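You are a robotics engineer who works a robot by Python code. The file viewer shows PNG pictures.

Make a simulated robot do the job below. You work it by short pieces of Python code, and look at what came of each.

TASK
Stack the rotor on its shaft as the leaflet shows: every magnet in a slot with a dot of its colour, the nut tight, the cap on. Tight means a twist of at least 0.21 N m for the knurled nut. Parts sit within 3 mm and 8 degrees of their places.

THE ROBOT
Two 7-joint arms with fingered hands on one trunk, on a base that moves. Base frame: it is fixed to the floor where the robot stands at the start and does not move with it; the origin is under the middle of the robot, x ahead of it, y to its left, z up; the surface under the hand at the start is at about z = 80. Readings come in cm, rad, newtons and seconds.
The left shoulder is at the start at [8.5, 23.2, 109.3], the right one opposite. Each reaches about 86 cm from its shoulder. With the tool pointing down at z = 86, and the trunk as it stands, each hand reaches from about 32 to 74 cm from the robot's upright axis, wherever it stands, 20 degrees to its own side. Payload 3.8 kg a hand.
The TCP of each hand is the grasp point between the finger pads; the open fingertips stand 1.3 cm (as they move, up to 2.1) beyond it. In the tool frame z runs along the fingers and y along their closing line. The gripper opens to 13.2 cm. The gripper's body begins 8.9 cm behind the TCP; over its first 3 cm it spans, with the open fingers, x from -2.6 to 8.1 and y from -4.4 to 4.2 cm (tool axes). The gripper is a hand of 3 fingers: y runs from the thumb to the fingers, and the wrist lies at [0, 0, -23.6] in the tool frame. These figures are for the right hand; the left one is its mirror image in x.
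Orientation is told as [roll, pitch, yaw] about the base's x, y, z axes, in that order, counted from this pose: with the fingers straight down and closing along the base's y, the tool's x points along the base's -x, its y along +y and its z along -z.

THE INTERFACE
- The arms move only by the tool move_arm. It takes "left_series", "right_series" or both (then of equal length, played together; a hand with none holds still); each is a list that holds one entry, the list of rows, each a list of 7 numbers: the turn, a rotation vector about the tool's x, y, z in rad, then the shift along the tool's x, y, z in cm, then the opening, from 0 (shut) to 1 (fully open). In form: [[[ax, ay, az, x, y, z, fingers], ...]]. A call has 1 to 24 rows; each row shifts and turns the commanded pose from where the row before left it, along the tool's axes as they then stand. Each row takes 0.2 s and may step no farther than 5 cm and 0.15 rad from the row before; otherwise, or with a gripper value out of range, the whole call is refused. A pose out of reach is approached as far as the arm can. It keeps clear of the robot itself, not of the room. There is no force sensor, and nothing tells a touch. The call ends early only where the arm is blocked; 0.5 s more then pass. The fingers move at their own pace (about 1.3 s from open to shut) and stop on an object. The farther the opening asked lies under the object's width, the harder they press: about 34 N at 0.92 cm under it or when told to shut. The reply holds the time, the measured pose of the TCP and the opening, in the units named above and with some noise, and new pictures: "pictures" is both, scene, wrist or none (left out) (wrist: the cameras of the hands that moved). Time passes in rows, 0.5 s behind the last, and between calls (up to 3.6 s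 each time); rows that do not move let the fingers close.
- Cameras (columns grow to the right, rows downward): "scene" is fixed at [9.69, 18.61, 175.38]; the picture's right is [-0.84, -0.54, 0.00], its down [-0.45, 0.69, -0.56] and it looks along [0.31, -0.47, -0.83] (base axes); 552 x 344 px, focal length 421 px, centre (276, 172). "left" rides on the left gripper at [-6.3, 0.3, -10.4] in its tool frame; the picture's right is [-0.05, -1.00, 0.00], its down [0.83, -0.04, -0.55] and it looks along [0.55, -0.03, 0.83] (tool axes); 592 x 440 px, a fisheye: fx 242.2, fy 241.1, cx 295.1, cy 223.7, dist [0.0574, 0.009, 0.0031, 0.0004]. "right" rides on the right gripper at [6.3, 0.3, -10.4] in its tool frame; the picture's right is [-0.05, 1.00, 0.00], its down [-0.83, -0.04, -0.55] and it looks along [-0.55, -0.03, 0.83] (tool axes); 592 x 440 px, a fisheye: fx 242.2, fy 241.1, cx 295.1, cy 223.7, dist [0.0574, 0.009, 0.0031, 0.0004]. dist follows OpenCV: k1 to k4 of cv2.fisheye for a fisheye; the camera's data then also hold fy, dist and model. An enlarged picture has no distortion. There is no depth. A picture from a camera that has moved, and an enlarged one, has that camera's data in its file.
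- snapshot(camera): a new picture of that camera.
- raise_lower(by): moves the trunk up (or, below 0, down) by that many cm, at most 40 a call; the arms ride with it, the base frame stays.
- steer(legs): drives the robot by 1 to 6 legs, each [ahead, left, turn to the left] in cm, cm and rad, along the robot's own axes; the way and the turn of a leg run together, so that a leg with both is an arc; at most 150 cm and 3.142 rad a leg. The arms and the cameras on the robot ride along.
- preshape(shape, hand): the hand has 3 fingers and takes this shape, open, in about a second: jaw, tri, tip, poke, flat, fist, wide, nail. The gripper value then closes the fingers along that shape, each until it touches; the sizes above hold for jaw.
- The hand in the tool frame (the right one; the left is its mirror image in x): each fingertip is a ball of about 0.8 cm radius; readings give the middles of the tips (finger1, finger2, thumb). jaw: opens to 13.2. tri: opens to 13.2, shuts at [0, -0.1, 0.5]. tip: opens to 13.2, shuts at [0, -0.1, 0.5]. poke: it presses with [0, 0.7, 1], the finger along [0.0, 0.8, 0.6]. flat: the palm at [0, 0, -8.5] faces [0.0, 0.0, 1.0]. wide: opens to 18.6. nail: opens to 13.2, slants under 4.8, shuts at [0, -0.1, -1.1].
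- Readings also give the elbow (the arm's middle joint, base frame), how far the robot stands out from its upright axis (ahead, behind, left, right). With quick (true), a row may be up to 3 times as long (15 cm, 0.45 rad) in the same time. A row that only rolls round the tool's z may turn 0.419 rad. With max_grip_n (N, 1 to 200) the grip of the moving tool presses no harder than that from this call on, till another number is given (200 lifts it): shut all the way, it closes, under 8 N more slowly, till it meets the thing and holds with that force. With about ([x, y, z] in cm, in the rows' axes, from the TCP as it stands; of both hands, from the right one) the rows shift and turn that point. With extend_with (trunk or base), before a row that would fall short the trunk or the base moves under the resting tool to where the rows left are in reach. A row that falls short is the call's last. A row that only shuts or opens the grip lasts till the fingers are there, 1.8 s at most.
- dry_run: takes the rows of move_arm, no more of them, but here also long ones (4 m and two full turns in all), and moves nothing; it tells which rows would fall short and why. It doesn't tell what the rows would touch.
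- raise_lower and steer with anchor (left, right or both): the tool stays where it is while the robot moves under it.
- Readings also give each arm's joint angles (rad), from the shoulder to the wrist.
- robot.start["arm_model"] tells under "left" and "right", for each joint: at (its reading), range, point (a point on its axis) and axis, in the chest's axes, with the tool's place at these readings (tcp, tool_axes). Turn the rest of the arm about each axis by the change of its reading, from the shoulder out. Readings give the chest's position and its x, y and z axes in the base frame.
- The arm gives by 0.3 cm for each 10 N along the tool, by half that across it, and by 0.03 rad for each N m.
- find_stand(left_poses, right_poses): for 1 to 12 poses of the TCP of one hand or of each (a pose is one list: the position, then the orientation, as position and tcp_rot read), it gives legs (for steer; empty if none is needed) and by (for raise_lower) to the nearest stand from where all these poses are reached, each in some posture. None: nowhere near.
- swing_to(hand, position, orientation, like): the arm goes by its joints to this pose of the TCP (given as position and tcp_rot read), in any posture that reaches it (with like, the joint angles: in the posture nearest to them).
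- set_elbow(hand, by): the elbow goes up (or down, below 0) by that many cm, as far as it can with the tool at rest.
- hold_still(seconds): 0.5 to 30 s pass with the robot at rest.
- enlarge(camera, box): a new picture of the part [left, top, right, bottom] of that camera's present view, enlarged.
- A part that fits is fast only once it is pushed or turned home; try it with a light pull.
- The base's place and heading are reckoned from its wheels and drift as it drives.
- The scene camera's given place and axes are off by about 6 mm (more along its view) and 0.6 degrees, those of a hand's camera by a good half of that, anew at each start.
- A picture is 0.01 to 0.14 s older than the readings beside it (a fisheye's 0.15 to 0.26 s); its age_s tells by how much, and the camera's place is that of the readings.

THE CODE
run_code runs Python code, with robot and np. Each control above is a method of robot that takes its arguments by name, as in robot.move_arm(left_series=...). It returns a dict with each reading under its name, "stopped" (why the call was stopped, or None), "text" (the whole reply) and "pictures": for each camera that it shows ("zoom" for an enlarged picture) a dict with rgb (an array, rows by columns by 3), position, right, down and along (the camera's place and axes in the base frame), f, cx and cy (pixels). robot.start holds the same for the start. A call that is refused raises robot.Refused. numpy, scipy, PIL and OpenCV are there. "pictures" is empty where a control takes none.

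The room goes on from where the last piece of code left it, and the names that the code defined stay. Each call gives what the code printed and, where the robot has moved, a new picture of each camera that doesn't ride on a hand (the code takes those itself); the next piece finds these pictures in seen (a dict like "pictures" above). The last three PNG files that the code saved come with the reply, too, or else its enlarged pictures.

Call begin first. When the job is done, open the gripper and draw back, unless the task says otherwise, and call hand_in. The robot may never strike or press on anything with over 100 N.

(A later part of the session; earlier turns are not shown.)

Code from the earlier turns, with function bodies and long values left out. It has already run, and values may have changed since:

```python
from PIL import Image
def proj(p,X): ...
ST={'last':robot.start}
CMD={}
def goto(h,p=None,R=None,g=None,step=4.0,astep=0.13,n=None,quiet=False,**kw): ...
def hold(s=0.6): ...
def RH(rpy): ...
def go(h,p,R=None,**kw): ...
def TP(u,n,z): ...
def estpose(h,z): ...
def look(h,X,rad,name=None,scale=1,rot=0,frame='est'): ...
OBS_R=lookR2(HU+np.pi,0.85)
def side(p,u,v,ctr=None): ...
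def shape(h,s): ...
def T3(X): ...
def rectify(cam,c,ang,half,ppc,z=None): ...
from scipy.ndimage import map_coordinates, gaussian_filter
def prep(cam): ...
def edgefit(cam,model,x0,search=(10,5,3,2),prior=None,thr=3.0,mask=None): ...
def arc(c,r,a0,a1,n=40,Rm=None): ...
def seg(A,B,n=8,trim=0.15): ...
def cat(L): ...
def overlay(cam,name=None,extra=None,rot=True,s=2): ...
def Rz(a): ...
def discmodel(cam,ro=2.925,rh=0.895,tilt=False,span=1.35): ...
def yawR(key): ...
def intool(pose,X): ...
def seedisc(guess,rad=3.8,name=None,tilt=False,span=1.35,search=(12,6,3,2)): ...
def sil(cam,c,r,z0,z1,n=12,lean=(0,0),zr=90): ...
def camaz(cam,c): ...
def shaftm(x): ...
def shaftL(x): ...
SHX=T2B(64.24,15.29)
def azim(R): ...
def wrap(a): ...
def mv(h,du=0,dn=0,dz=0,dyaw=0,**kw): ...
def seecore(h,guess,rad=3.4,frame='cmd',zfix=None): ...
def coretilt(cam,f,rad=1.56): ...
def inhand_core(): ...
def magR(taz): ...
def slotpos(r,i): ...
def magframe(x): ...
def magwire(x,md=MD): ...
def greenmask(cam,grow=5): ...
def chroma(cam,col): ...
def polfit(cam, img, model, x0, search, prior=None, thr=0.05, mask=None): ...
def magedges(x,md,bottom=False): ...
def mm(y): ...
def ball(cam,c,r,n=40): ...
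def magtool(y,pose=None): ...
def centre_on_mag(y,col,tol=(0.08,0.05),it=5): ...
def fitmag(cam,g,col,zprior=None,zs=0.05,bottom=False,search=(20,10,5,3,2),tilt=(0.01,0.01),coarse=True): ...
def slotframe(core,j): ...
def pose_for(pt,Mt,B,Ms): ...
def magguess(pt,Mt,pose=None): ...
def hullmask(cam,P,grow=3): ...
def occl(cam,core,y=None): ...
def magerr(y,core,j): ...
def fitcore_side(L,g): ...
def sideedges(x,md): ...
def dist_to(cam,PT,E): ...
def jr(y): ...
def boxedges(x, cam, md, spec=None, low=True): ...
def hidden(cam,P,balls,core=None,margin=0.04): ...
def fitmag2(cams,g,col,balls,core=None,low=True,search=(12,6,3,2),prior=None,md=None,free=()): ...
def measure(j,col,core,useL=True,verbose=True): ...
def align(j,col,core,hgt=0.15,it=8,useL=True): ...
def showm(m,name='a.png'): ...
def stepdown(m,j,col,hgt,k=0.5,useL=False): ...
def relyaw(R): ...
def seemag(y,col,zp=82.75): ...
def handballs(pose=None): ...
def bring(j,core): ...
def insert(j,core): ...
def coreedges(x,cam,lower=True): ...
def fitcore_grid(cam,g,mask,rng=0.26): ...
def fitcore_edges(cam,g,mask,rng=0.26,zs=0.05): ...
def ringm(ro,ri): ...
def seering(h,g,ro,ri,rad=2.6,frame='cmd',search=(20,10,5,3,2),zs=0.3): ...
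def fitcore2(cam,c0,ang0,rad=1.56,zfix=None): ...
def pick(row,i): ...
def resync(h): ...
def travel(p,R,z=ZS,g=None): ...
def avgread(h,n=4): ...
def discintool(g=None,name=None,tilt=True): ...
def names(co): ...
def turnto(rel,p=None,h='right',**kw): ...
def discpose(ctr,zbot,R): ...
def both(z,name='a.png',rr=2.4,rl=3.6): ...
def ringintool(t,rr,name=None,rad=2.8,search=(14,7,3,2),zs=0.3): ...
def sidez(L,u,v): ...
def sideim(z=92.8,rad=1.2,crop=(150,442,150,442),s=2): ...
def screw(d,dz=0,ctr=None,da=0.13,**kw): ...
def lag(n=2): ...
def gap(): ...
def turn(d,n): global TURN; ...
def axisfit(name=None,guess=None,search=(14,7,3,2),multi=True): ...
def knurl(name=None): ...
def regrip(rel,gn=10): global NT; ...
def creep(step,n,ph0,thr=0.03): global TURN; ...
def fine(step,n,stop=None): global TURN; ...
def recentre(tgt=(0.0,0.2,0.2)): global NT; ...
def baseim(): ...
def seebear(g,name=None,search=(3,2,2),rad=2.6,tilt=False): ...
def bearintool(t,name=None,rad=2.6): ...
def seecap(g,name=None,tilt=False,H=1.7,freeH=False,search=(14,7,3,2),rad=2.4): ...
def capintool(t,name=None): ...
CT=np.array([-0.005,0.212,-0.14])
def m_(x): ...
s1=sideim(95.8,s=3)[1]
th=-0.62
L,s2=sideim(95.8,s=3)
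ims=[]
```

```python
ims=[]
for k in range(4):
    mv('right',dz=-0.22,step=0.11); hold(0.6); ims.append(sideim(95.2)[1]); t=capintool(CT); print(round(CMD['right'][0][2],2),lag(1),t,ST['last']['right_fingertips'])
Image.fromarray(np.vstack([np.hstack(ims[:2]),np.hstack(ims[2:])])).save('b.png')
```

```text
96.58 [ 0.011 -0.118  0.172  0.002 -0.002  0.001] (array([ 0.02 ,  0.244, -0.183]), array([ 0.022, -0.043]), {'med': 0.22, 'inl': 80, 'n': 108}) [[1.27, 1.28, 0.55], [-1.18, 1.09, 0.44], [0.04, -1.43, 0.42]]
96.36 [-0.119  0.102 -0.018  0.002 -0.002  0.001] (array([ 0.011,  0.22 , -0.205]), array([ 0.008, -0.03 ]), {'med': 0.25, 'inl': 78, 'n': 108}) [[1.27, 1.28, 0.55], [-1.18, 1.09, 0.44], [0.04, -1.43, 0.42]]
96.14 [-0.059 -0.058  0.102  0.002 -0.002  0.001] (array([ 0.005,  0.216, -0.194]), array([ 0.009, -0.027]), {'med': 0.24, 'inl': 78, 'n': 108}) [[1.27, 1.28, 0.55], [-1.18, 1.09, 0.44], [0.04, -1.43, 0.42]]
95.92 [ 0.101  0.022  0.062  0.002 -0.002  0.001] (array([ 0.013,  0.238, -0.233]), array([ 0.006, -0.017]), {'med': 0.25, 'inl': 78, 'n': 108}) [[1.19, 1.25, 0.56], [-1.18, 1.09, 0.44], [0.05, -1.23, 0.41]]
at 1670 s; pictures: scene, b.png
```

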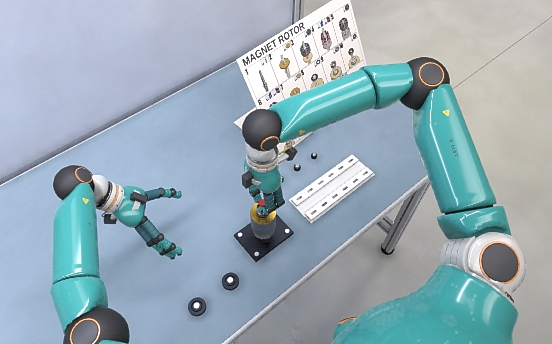

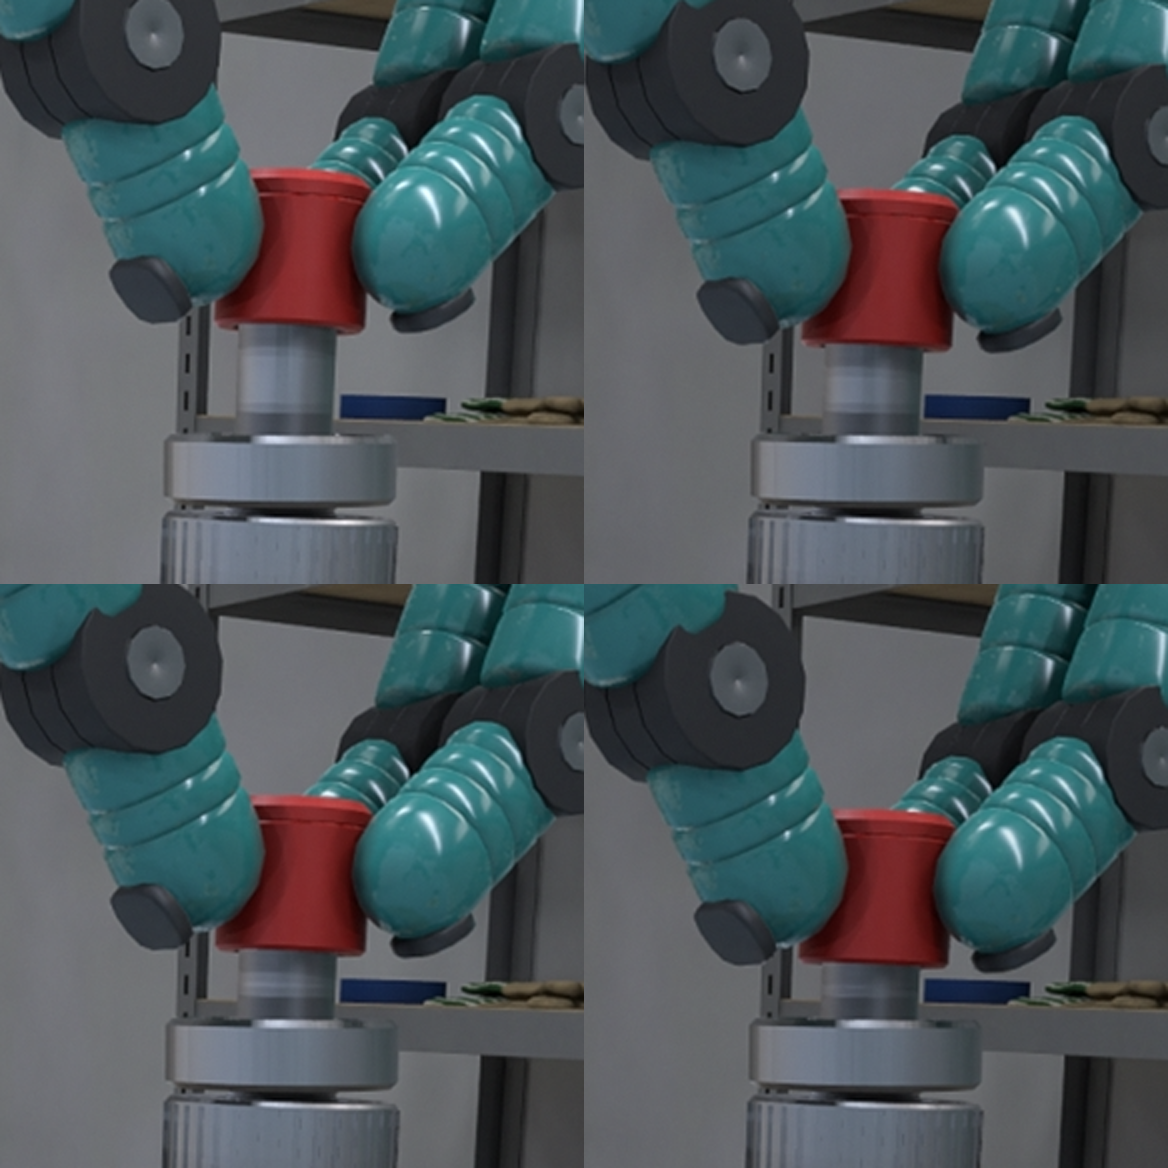

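```python
def capgap(name=None):
    L,im=sideim(95.2,s=3); g=np.asarray(L['rgb']).astype(float)
    nr=np.r_[L['position'][:2]-SHX,0]; nr/=np.linalg.norm(nr); tt=np.array([-nr[1],nr[0],0]); zs=np.arange(92.5,97.2,0.01)
    red=g[...,0]-g[...,1]
    pr=np.mean([map_coordinates(red,proj(L,np.r_[SHX,0]+0.9*nr+o*tt+zs[:,None]*[0,0,1])[:,::-1].T,order=1) for o in np.linspace(-0.15,0.15,7)],0)
    k=np.where(pr>pr.max()*0.4)[0]
    if name: Image.fromarray(im).save(name)
    return zs[k[0]],zs[k[-1]],im
mv('right',dz=-0.2,step=0.1); hold(0.6); a=capgap(); print(a[:2],capintool(CT),lag(1))
goto('right',g=0.22,quiet=True); hold(0.6); mv('right',dz=3.2,step=1); hold(0.6); b=capgap(); print(b[:2])
Image.fromarray(np.hstack([a[2],b[2]])).save('b.png')
```

```text
(np.float64(94.57000000000106), np.float64(96.24000000000191)) (array([ 0.001,  0.23 , -0.276]), array([-0.003, -0.008]), {'med': 0.23, 'inl': 77, 'n': 108}) [ 0.111  0.022  0.212  0.002 -0.002  0.001]
(np.float64(94.58000000000106), np.float64(96.25000000000192))
at 1676 s; pictures: scene, b.png
```

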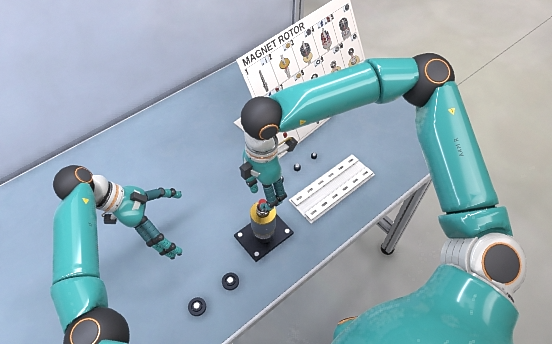

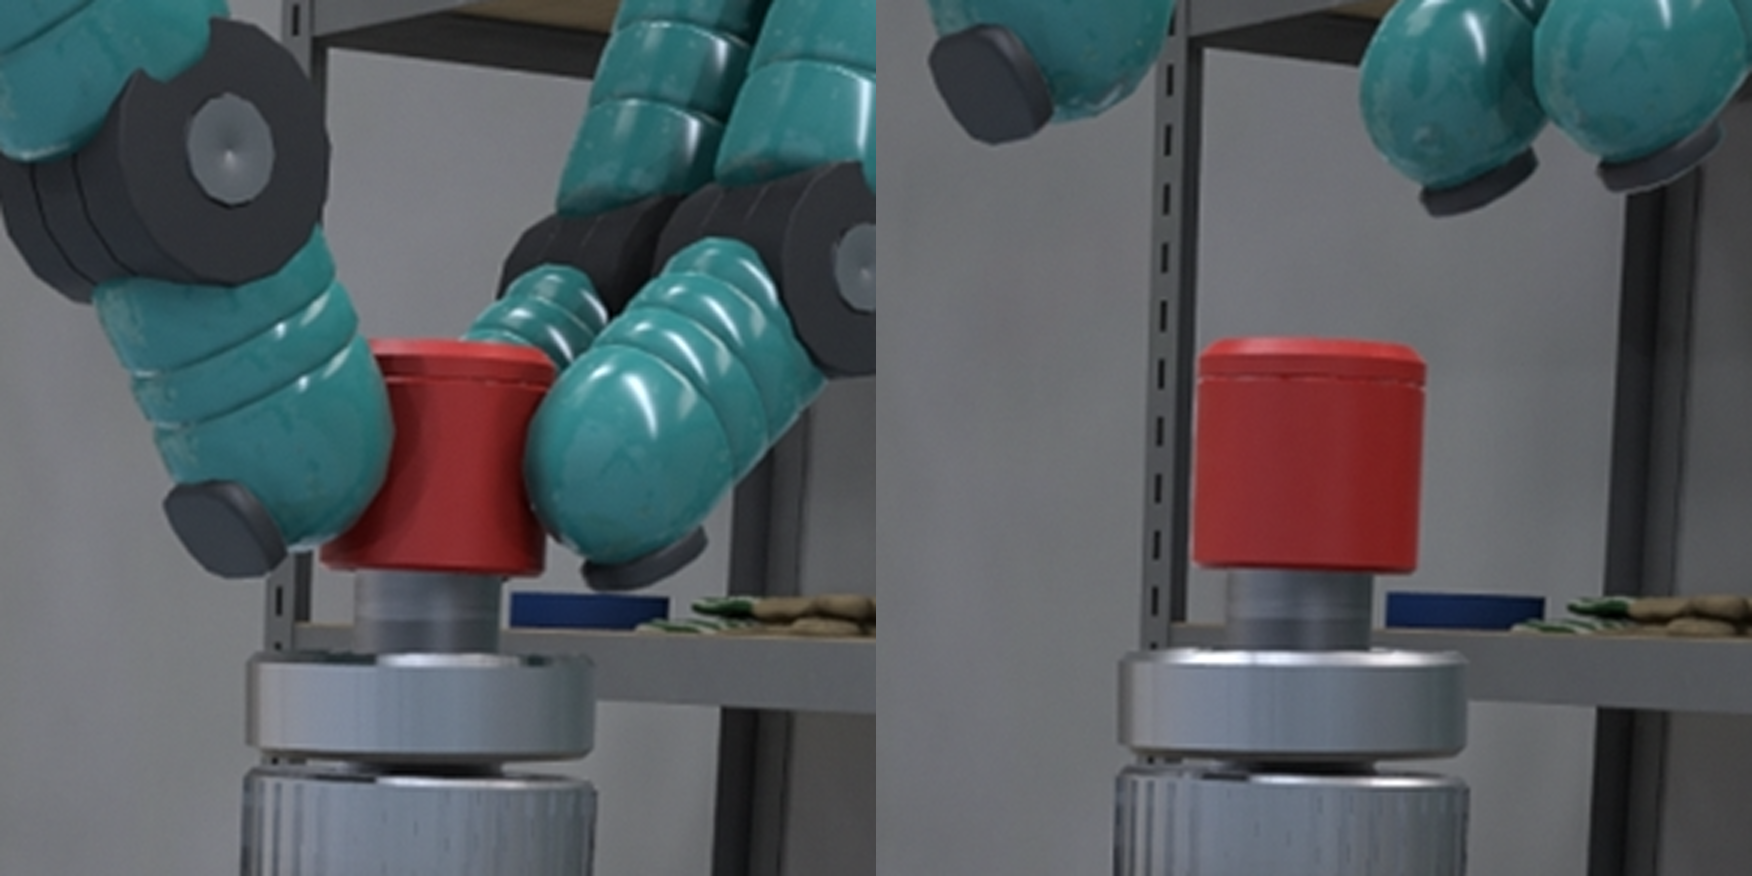

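```python
mv('right',dz=2.5); go('right',CMD['right'][0],RH([0,0,1.57]),quiet=True)
r=shape('right','poke'); r=hold(0.8); print(r['right_fingertips'],r['right_width'])
go('left',np.r_[SHX,0]+Rz(-0.3)@(TP(84,15.3,0)-np.r_[SHX,0])+[0,0,91.5],Rz(-0.3)@OBS_R,quiet=True); go('left',TP(84,15.3,92.5),OBS_R,quiet=True); hold(0.6)
c,L=both(98.5,rr=5,rl=5)
```

```text
[[1.26, 1.68, -1.93], [-1.19, 1.75, -2.05], [-0.06, 2.86, -1.71]] 0.0
at 1682 s; pictures: scene, a.png
```

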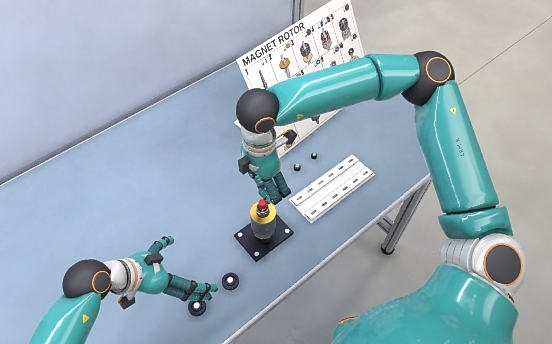

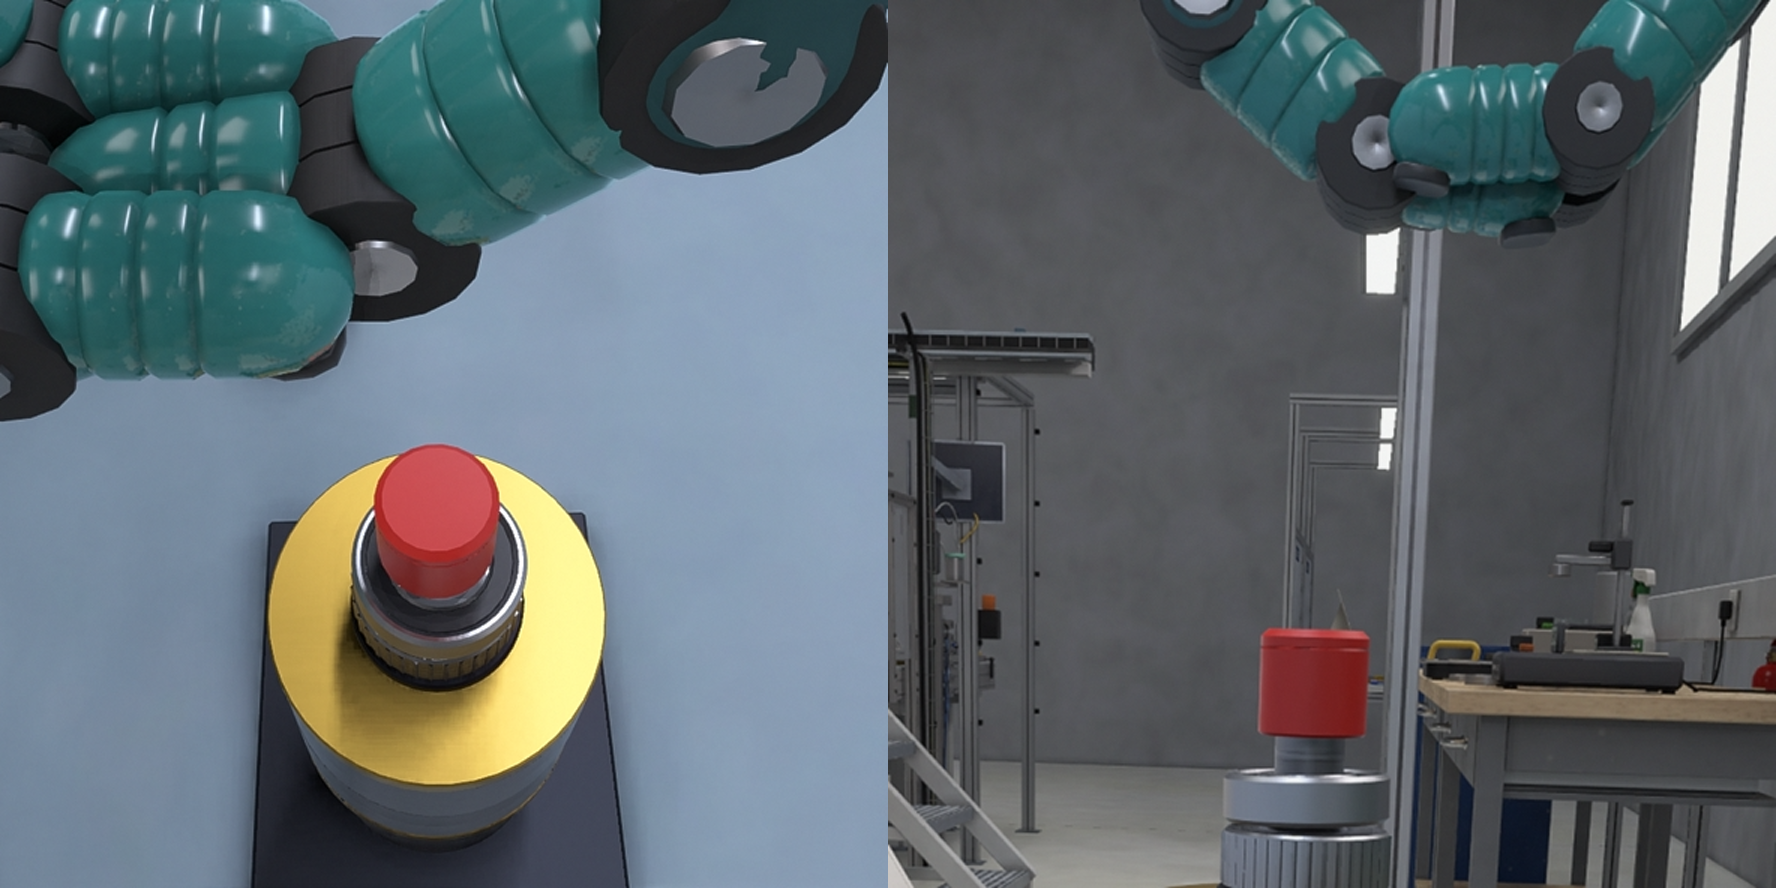

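```python
print(r['text'][:1200])
goto('right',g=1.0,quiet=True); r=hold(1.0); print(r['right_fingertips'],r['right_width'],r['right_shape'])
c,L=both(98.5,rr=5,rl=5)
```

```text
t: 1679.1
left_position: [53.64, -8.51, 90.37]
left_tcp_rot: [0.005, 0.718, 0.646]
left_width: 13.05
left_shape: jaw
left_fingertips: [[-1.27, 7.38, 0.46], [1.26, 7.37, 0.44], [0.05, -7.51, 0.46]]
left_joint angles: [1.892, 0.74, -1.187, 0.778, -0.932, 1.716, -0.115]
left_elbow: [42.32, 18.83, 107.46]
right_position: [37.87, -20.59, 101.31]
right_tcp_rot: [-0.001, 0.0, 1.269]
right_width: 0.0
right_shape: poke
right_fingertips: [[1.26, 1.68, -1.93], [-1.19, 1.75, -2.05], [-0.06, 2.86, -1.71]]
right_joint angles: [2.478, 1.0, -1.587, 1.726, -1.075, 1.536, 1.215]
right_elbow: [17.89, -42.34, 124.37]
trunk travel left (down, up): [-37.6, 10.5]
robot x, y, heading: [-5.04, 0.56, -0.299]
stands out: [74.1, 28.0, 37.8, 41.4]
chest position: [-1.33, -0.33, 107.53]
chest axes: [[0.8544, -0.2629, -0.4481], [0.2941, 0.9558, 0.0], [0.4283, -0.1318, 0.894]]
[[1.18, 1.7, -2.13], [-1.19, 1.75, -2.05], [-0.06, 2.86, -1.71]] 0.0 poke
at 1683 s; pictures: scene, a.png
```

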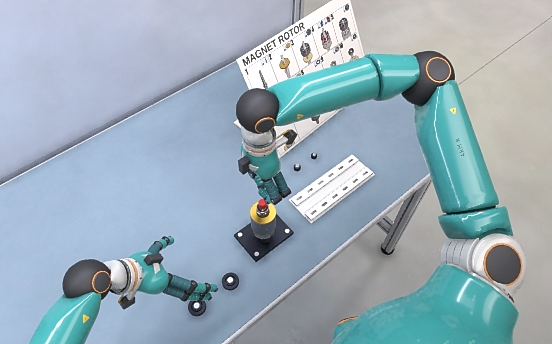

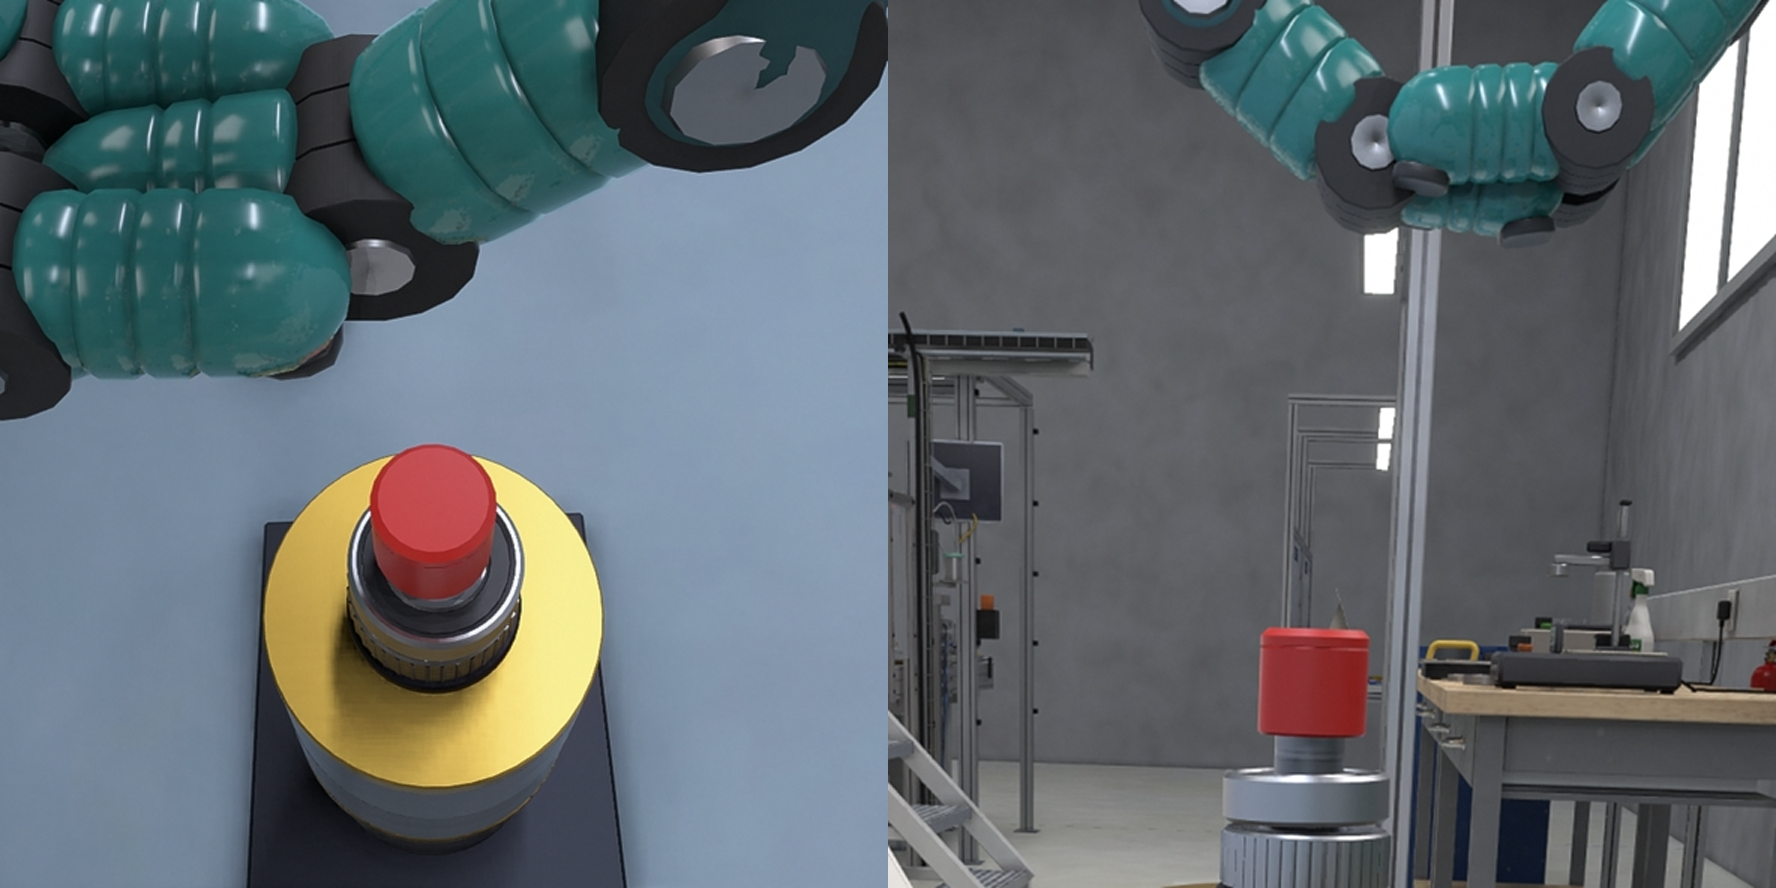

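```python
r=shape('right','jaw'); r=hold(0.8); print(r['right_fingertips'],r['right_width'])
goto('right',g=0.08,quiet=True,max_grip_n=30); r=hold(1.0); print(r['right_fingertips'],r['right_width'])
R=RH([0,0,1.57]); go('right',np.r_[SHX,96.2]-R@np.array([0,-1.85,2.0]),R,step=1.5); hold(0.6)
c,L=both(96.5,rr=2.6,rl=2.6)
```

```text
[[1.23, 7.38, 0.54], [-1.21, 7.43, 0.43], [0.01, -7.51, 0.41]] 13.2
[[1.23, 1.25, 0.49], [-1.25, 1.26, 0.54], [0.0, -1.4, 0.34]] 0.98
right t 1689.4 pos [36.0, -20.03, 98.2] rot [0.0, -0.002, 1.267] w 0.98 stop None
   err [-0.027 -0.018  0.   ] [ 0.002 -0.001  0.001]
at 1690 s; pictures: scene, a.png
```

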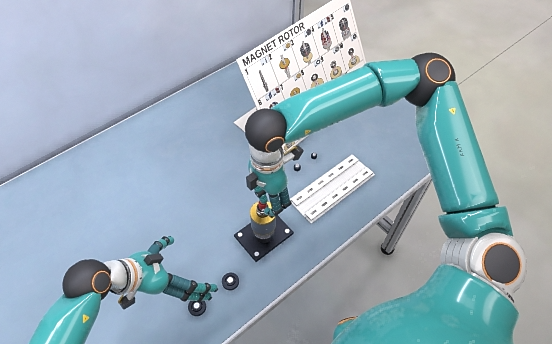

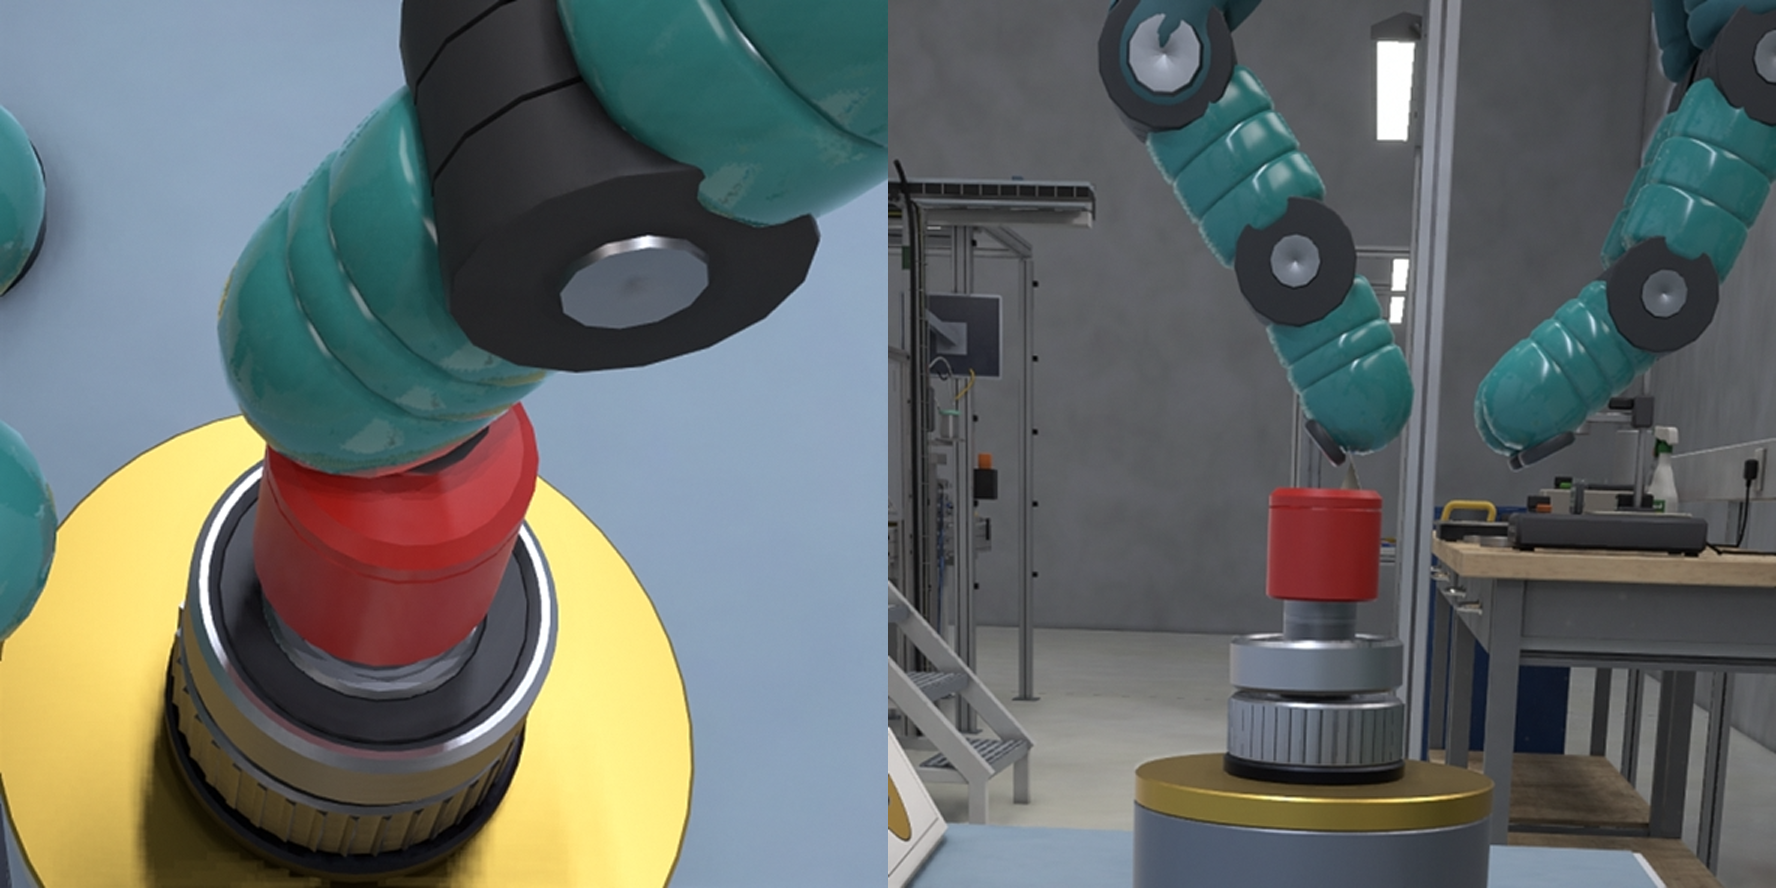

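```python
mv('right',dn=0.25,dz=-0.3); hold(0.6); z0=lag(2)[2]; print(z0,capgap()[:2]); ims=[]
for k in range(7):
    mv('right',dz=-0.18); hold(0.5); e=lag(1); a=capgap(); ims.append(a[2]); print(round(CMD['right'][0][2],2),e[:3],ST['last']['right_fingertips'][2],np.round(a[:2],2))
    if e[2]-z0>0.55 or abs(ST['last']['right_fingertips'][2][1]+1.4)>0.45: break
mv('right',dz=2.5,step=0.6); hold(0.6); b=capgap(); print(b[:2]); Image.fromarray(np.hstack([ims[-1],b[2]])).save('b.png')
```

```text
0.009999999999990905 (np.float64(94.54000000000104), np.float64(96.2200000000019))
97.72 [-0.036 -0.153 -0.09 ] [-0.03, -1.51, 0.2] [94.55 96.23]
97.54 [0.144 0.017 0.13 ] [0.04, -1.41, 0.38] [94.54 96.22]
97.36 [0.164 0.027 0.29 ] [0.04, -1.41, 0.38] [94.53 96.22]
97.18 [0.124 0.017 0.46 ] [0.04, -1.41, 0.38] [94.51 96.19]
97.0 [ 0.074 -0.053  0.71 ] [0.04, -1.4, 0.55] [94.46 96.15]
(np.float64(94.49000000000102), np.float64(96.17000000000188))
at 1702 s; pictures: scene, b.png
```

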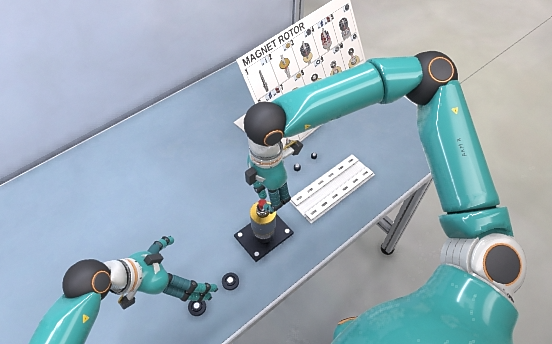

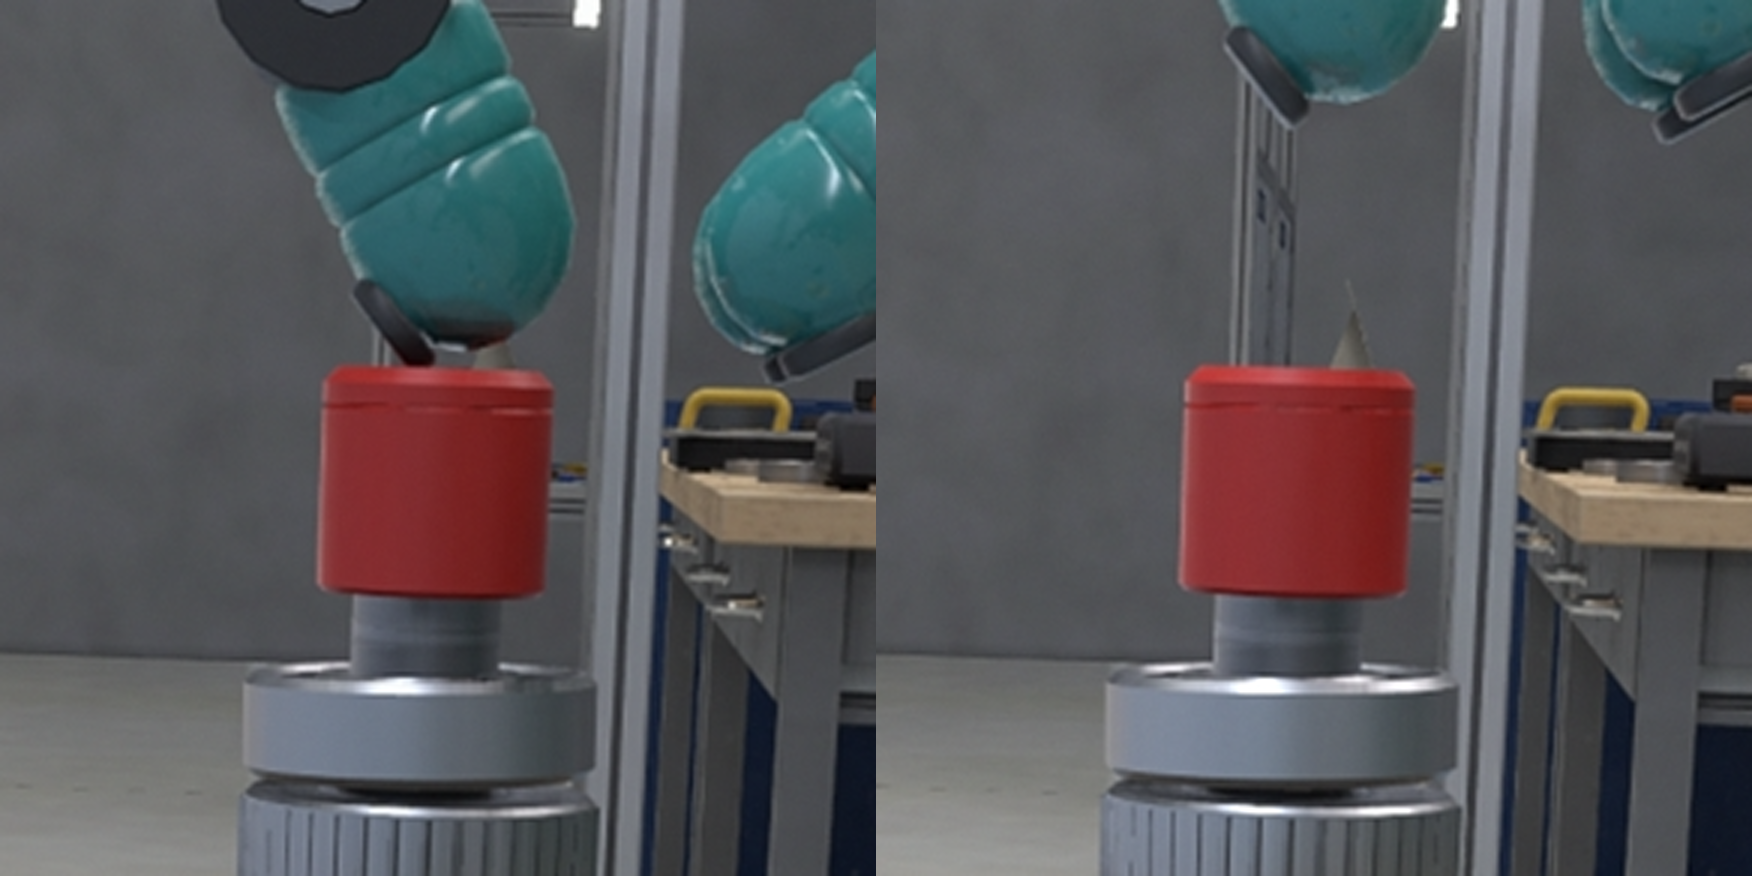

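```python
goto('right',g=0.24,quiet=True,max_grip_n=2); R=RH([0,0,1.57])
go('right',np.r_[SHX,96.2]-R@np.array([0,0.27,2.5]),R,step=1.5,quiet=True); hold(0.6)
f,inf,c=seecap(np.r_[SHX,96.2],H=1.672); print(intool(CMD['right'],f[:3]),inf)
go('right',f[:3]-R@np.array([0,0.27,-0.2]),R,step=0.7,quiet=True); hold(0.6)
f,inf,c=seecap(f[:3],H=1.672); t=intool(CMD['right'],f[:3]); print(t,inf)
goto('right',CMD['right'][0]+R@np.r_[t[:2]-[0,0.27],0],g=0.135,quiet=True,max_grip_n=2); hold(0.6)
goto('right',g=0.0,quiet=True,max_grip_n=2); r=hold(1.5); print(r['right_width'],r['right_fingertips']); a=capgap(); print(a[:2])
mv('right',dz=0.3,step=0.1); hold(0.6); b=capgap(); print(b[:2],lag(1),capintool(np.array([0,0.27,-0.1])))
Image.fromarray(np.hstack([a[2],b[2]])).save('b.png')
```

```text
[0.193 0.262 1.806] {'med': 0.49, 'inl': 59, 'n': 108}
[-0.348  0.234  0.518] {'med': 0.23, 'inl': 96, 'n': 108}
0.92 [[1.2, 1.42, 0.5], [-1.18, 1.39, 0.49], [-0.02, -1.27, 0.46]]
(np.float64(94.49000000000102), np.float64(96.18000000000188))
(np.float64(94.49000000000102), np.float64(96.17000000000188)) [ 0.002 -0.068  0.096  0.     0.     0.003] (array([-0.555,  0.348,  0.972]), array([ 0.057, -0.355]), {'med': 0.44, 'inl': 17, 'n': 108})
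at 1712 s; pictures: scene, b.png
```

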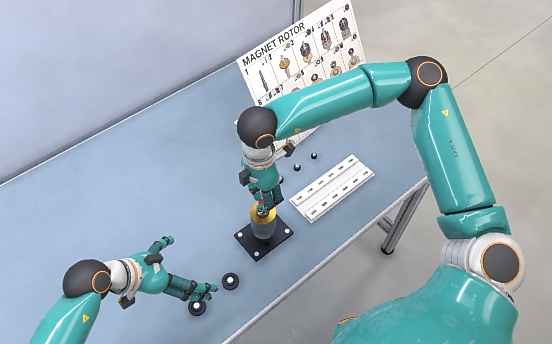

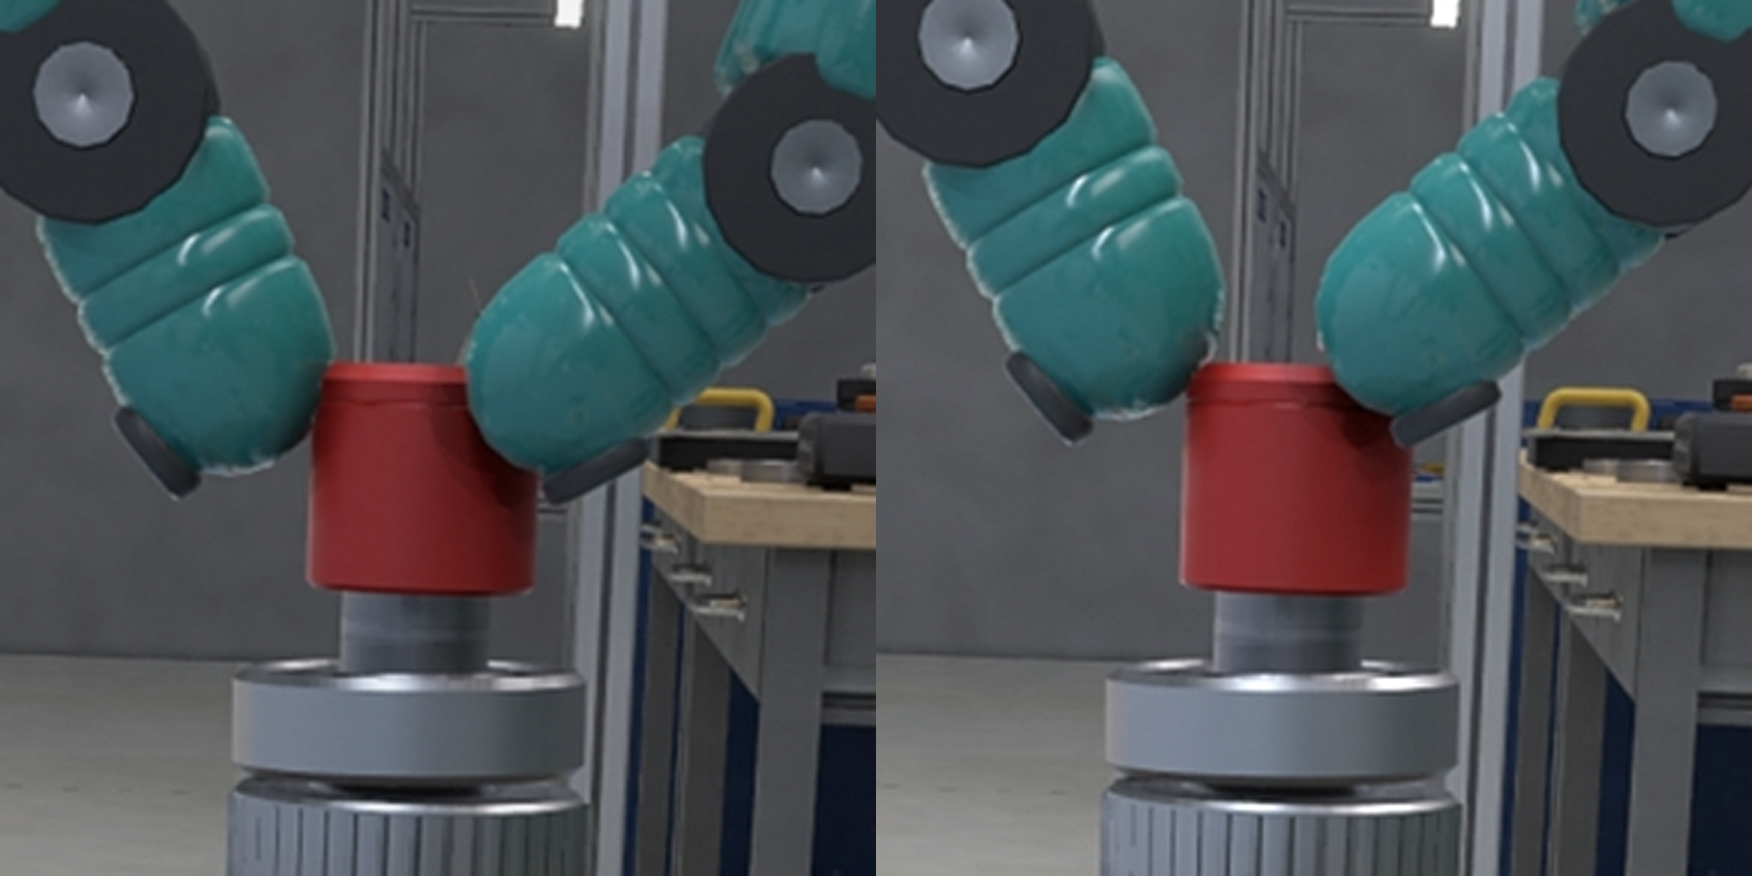

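```python
goto('right',g=0.22,quiet=True); hold(0.5); mv('right',dz=-1.1,step=0.4); hold(0.6)
f,inf,c=seecap(CMD['right'][0]+R@np.array([0,0.25,-0.2]),H=1.672); t=intool(CMD['right'],f[:3]); print(t,inf)
goto('right',g=0.135,quiet=True,max_grip_n=2); hold(0.6)
goto('right',g=0.0,quiet=True,max_grip_n=2); r=hold(1.5); print(r['right_width'],r['right_fingertips']); a=capgap(); print(a[:2])
mv('right',dz=0.25,step=0.1); hold(0.6); b=capgap(); print(b[:2],lag(1),capintool(t))
Image.fromarray(np.hstack([a[2],b[2]])).save('b.png')
```

```text
[ 0.068  0.332 -0.244] {'med': 0.26, 'inl': 98, 'n': 108}
1.09 [[1.22, 1.33, 0.53], [-1.22, 1.19, 0.47], [0.0, -1.39, 0.32]]
(np.float64(94.50000000000102), np.float64(96.18000000000188))
(np.float64(94.450000000001), np.float64(96.11000000000185)) [-0.058 -0.048 -0.104  0.001 -0.     0.001] (array([ 0.063,  0.246, -0.166]), array([0.003, 0.003]), {'med': 0.24, 'inl': 84, 'n': 108})
at 1722 s; pictures: scene, b.png
```

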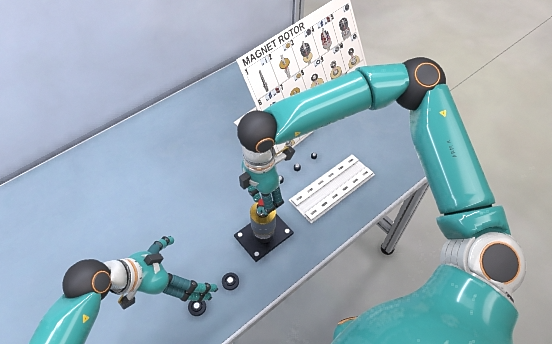

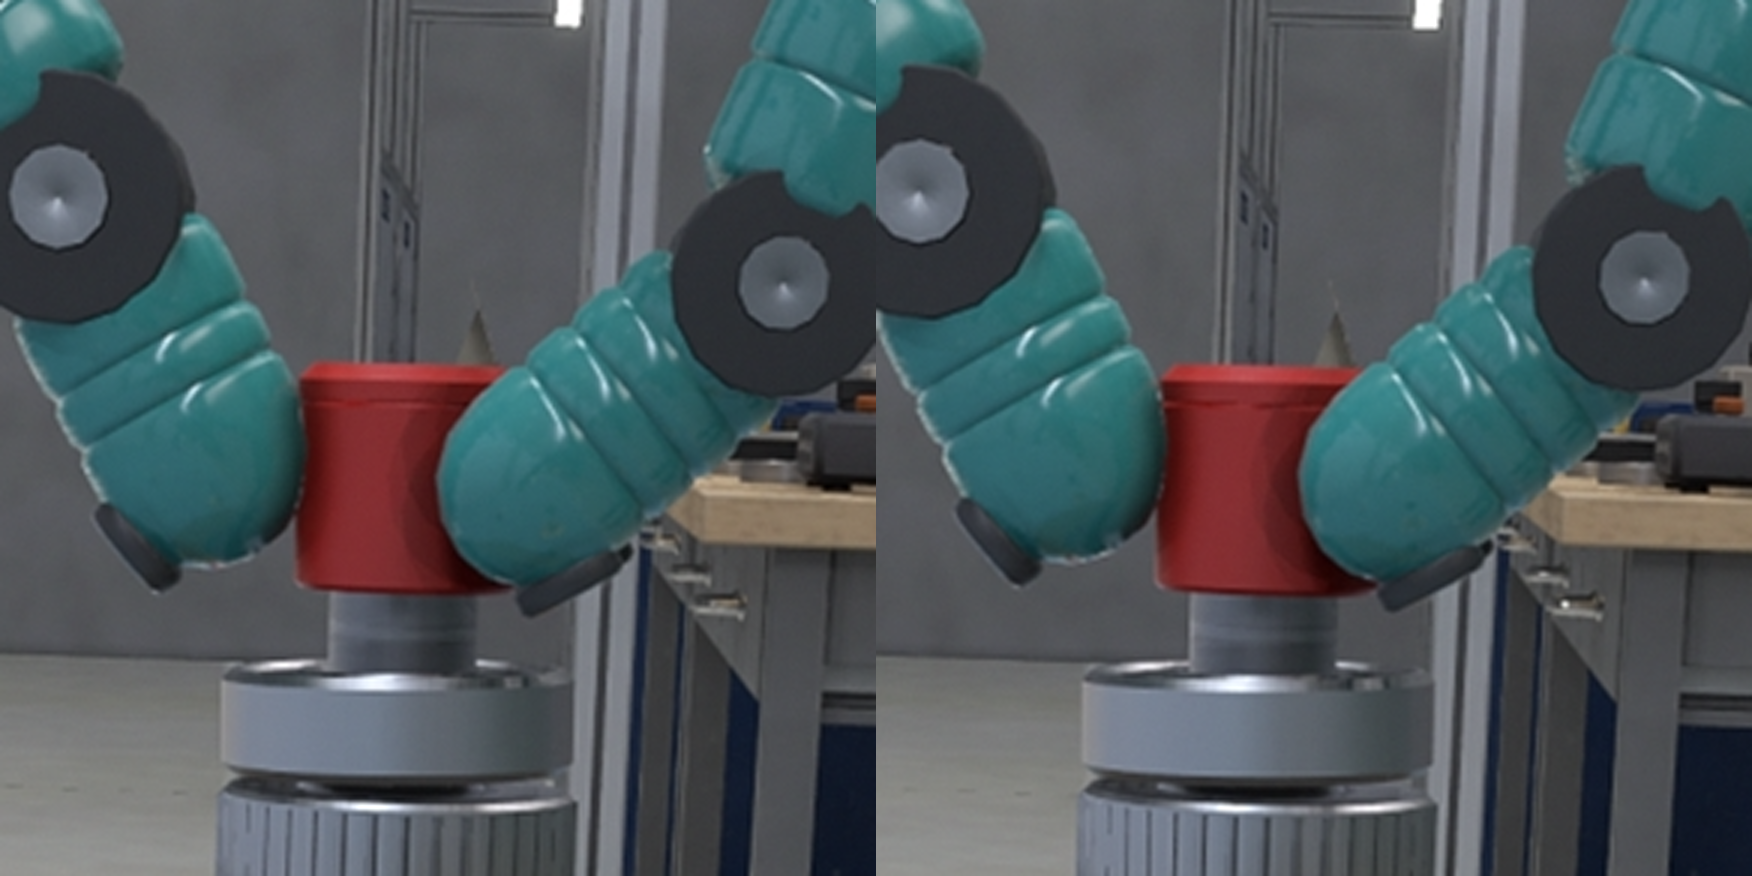

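```python
mv('right',dz=-0.15); goto('right',g=0.4,quiet=True,max_grip_n=200); hold(0.6); mv('right',dz=7,step=1.5); goto('right',g=1.0,quiet=True); hold(0.8)
go('left',TP(84,15.3,88),OBS_R,quiet=True); hold(0.8)
L=look('left',np.r_[SHX,89],9,'a.png',2,180); c=look('right',np.r_[SHX,93],4.5,'b.png',1.5,180); print(capgap('c.png')[:2])
```

```text
(np.float64(94.48000000000101), np.float64(96.15000000000187))
at 1730 s; pictures: scene, a.png, b.png, c.png
```

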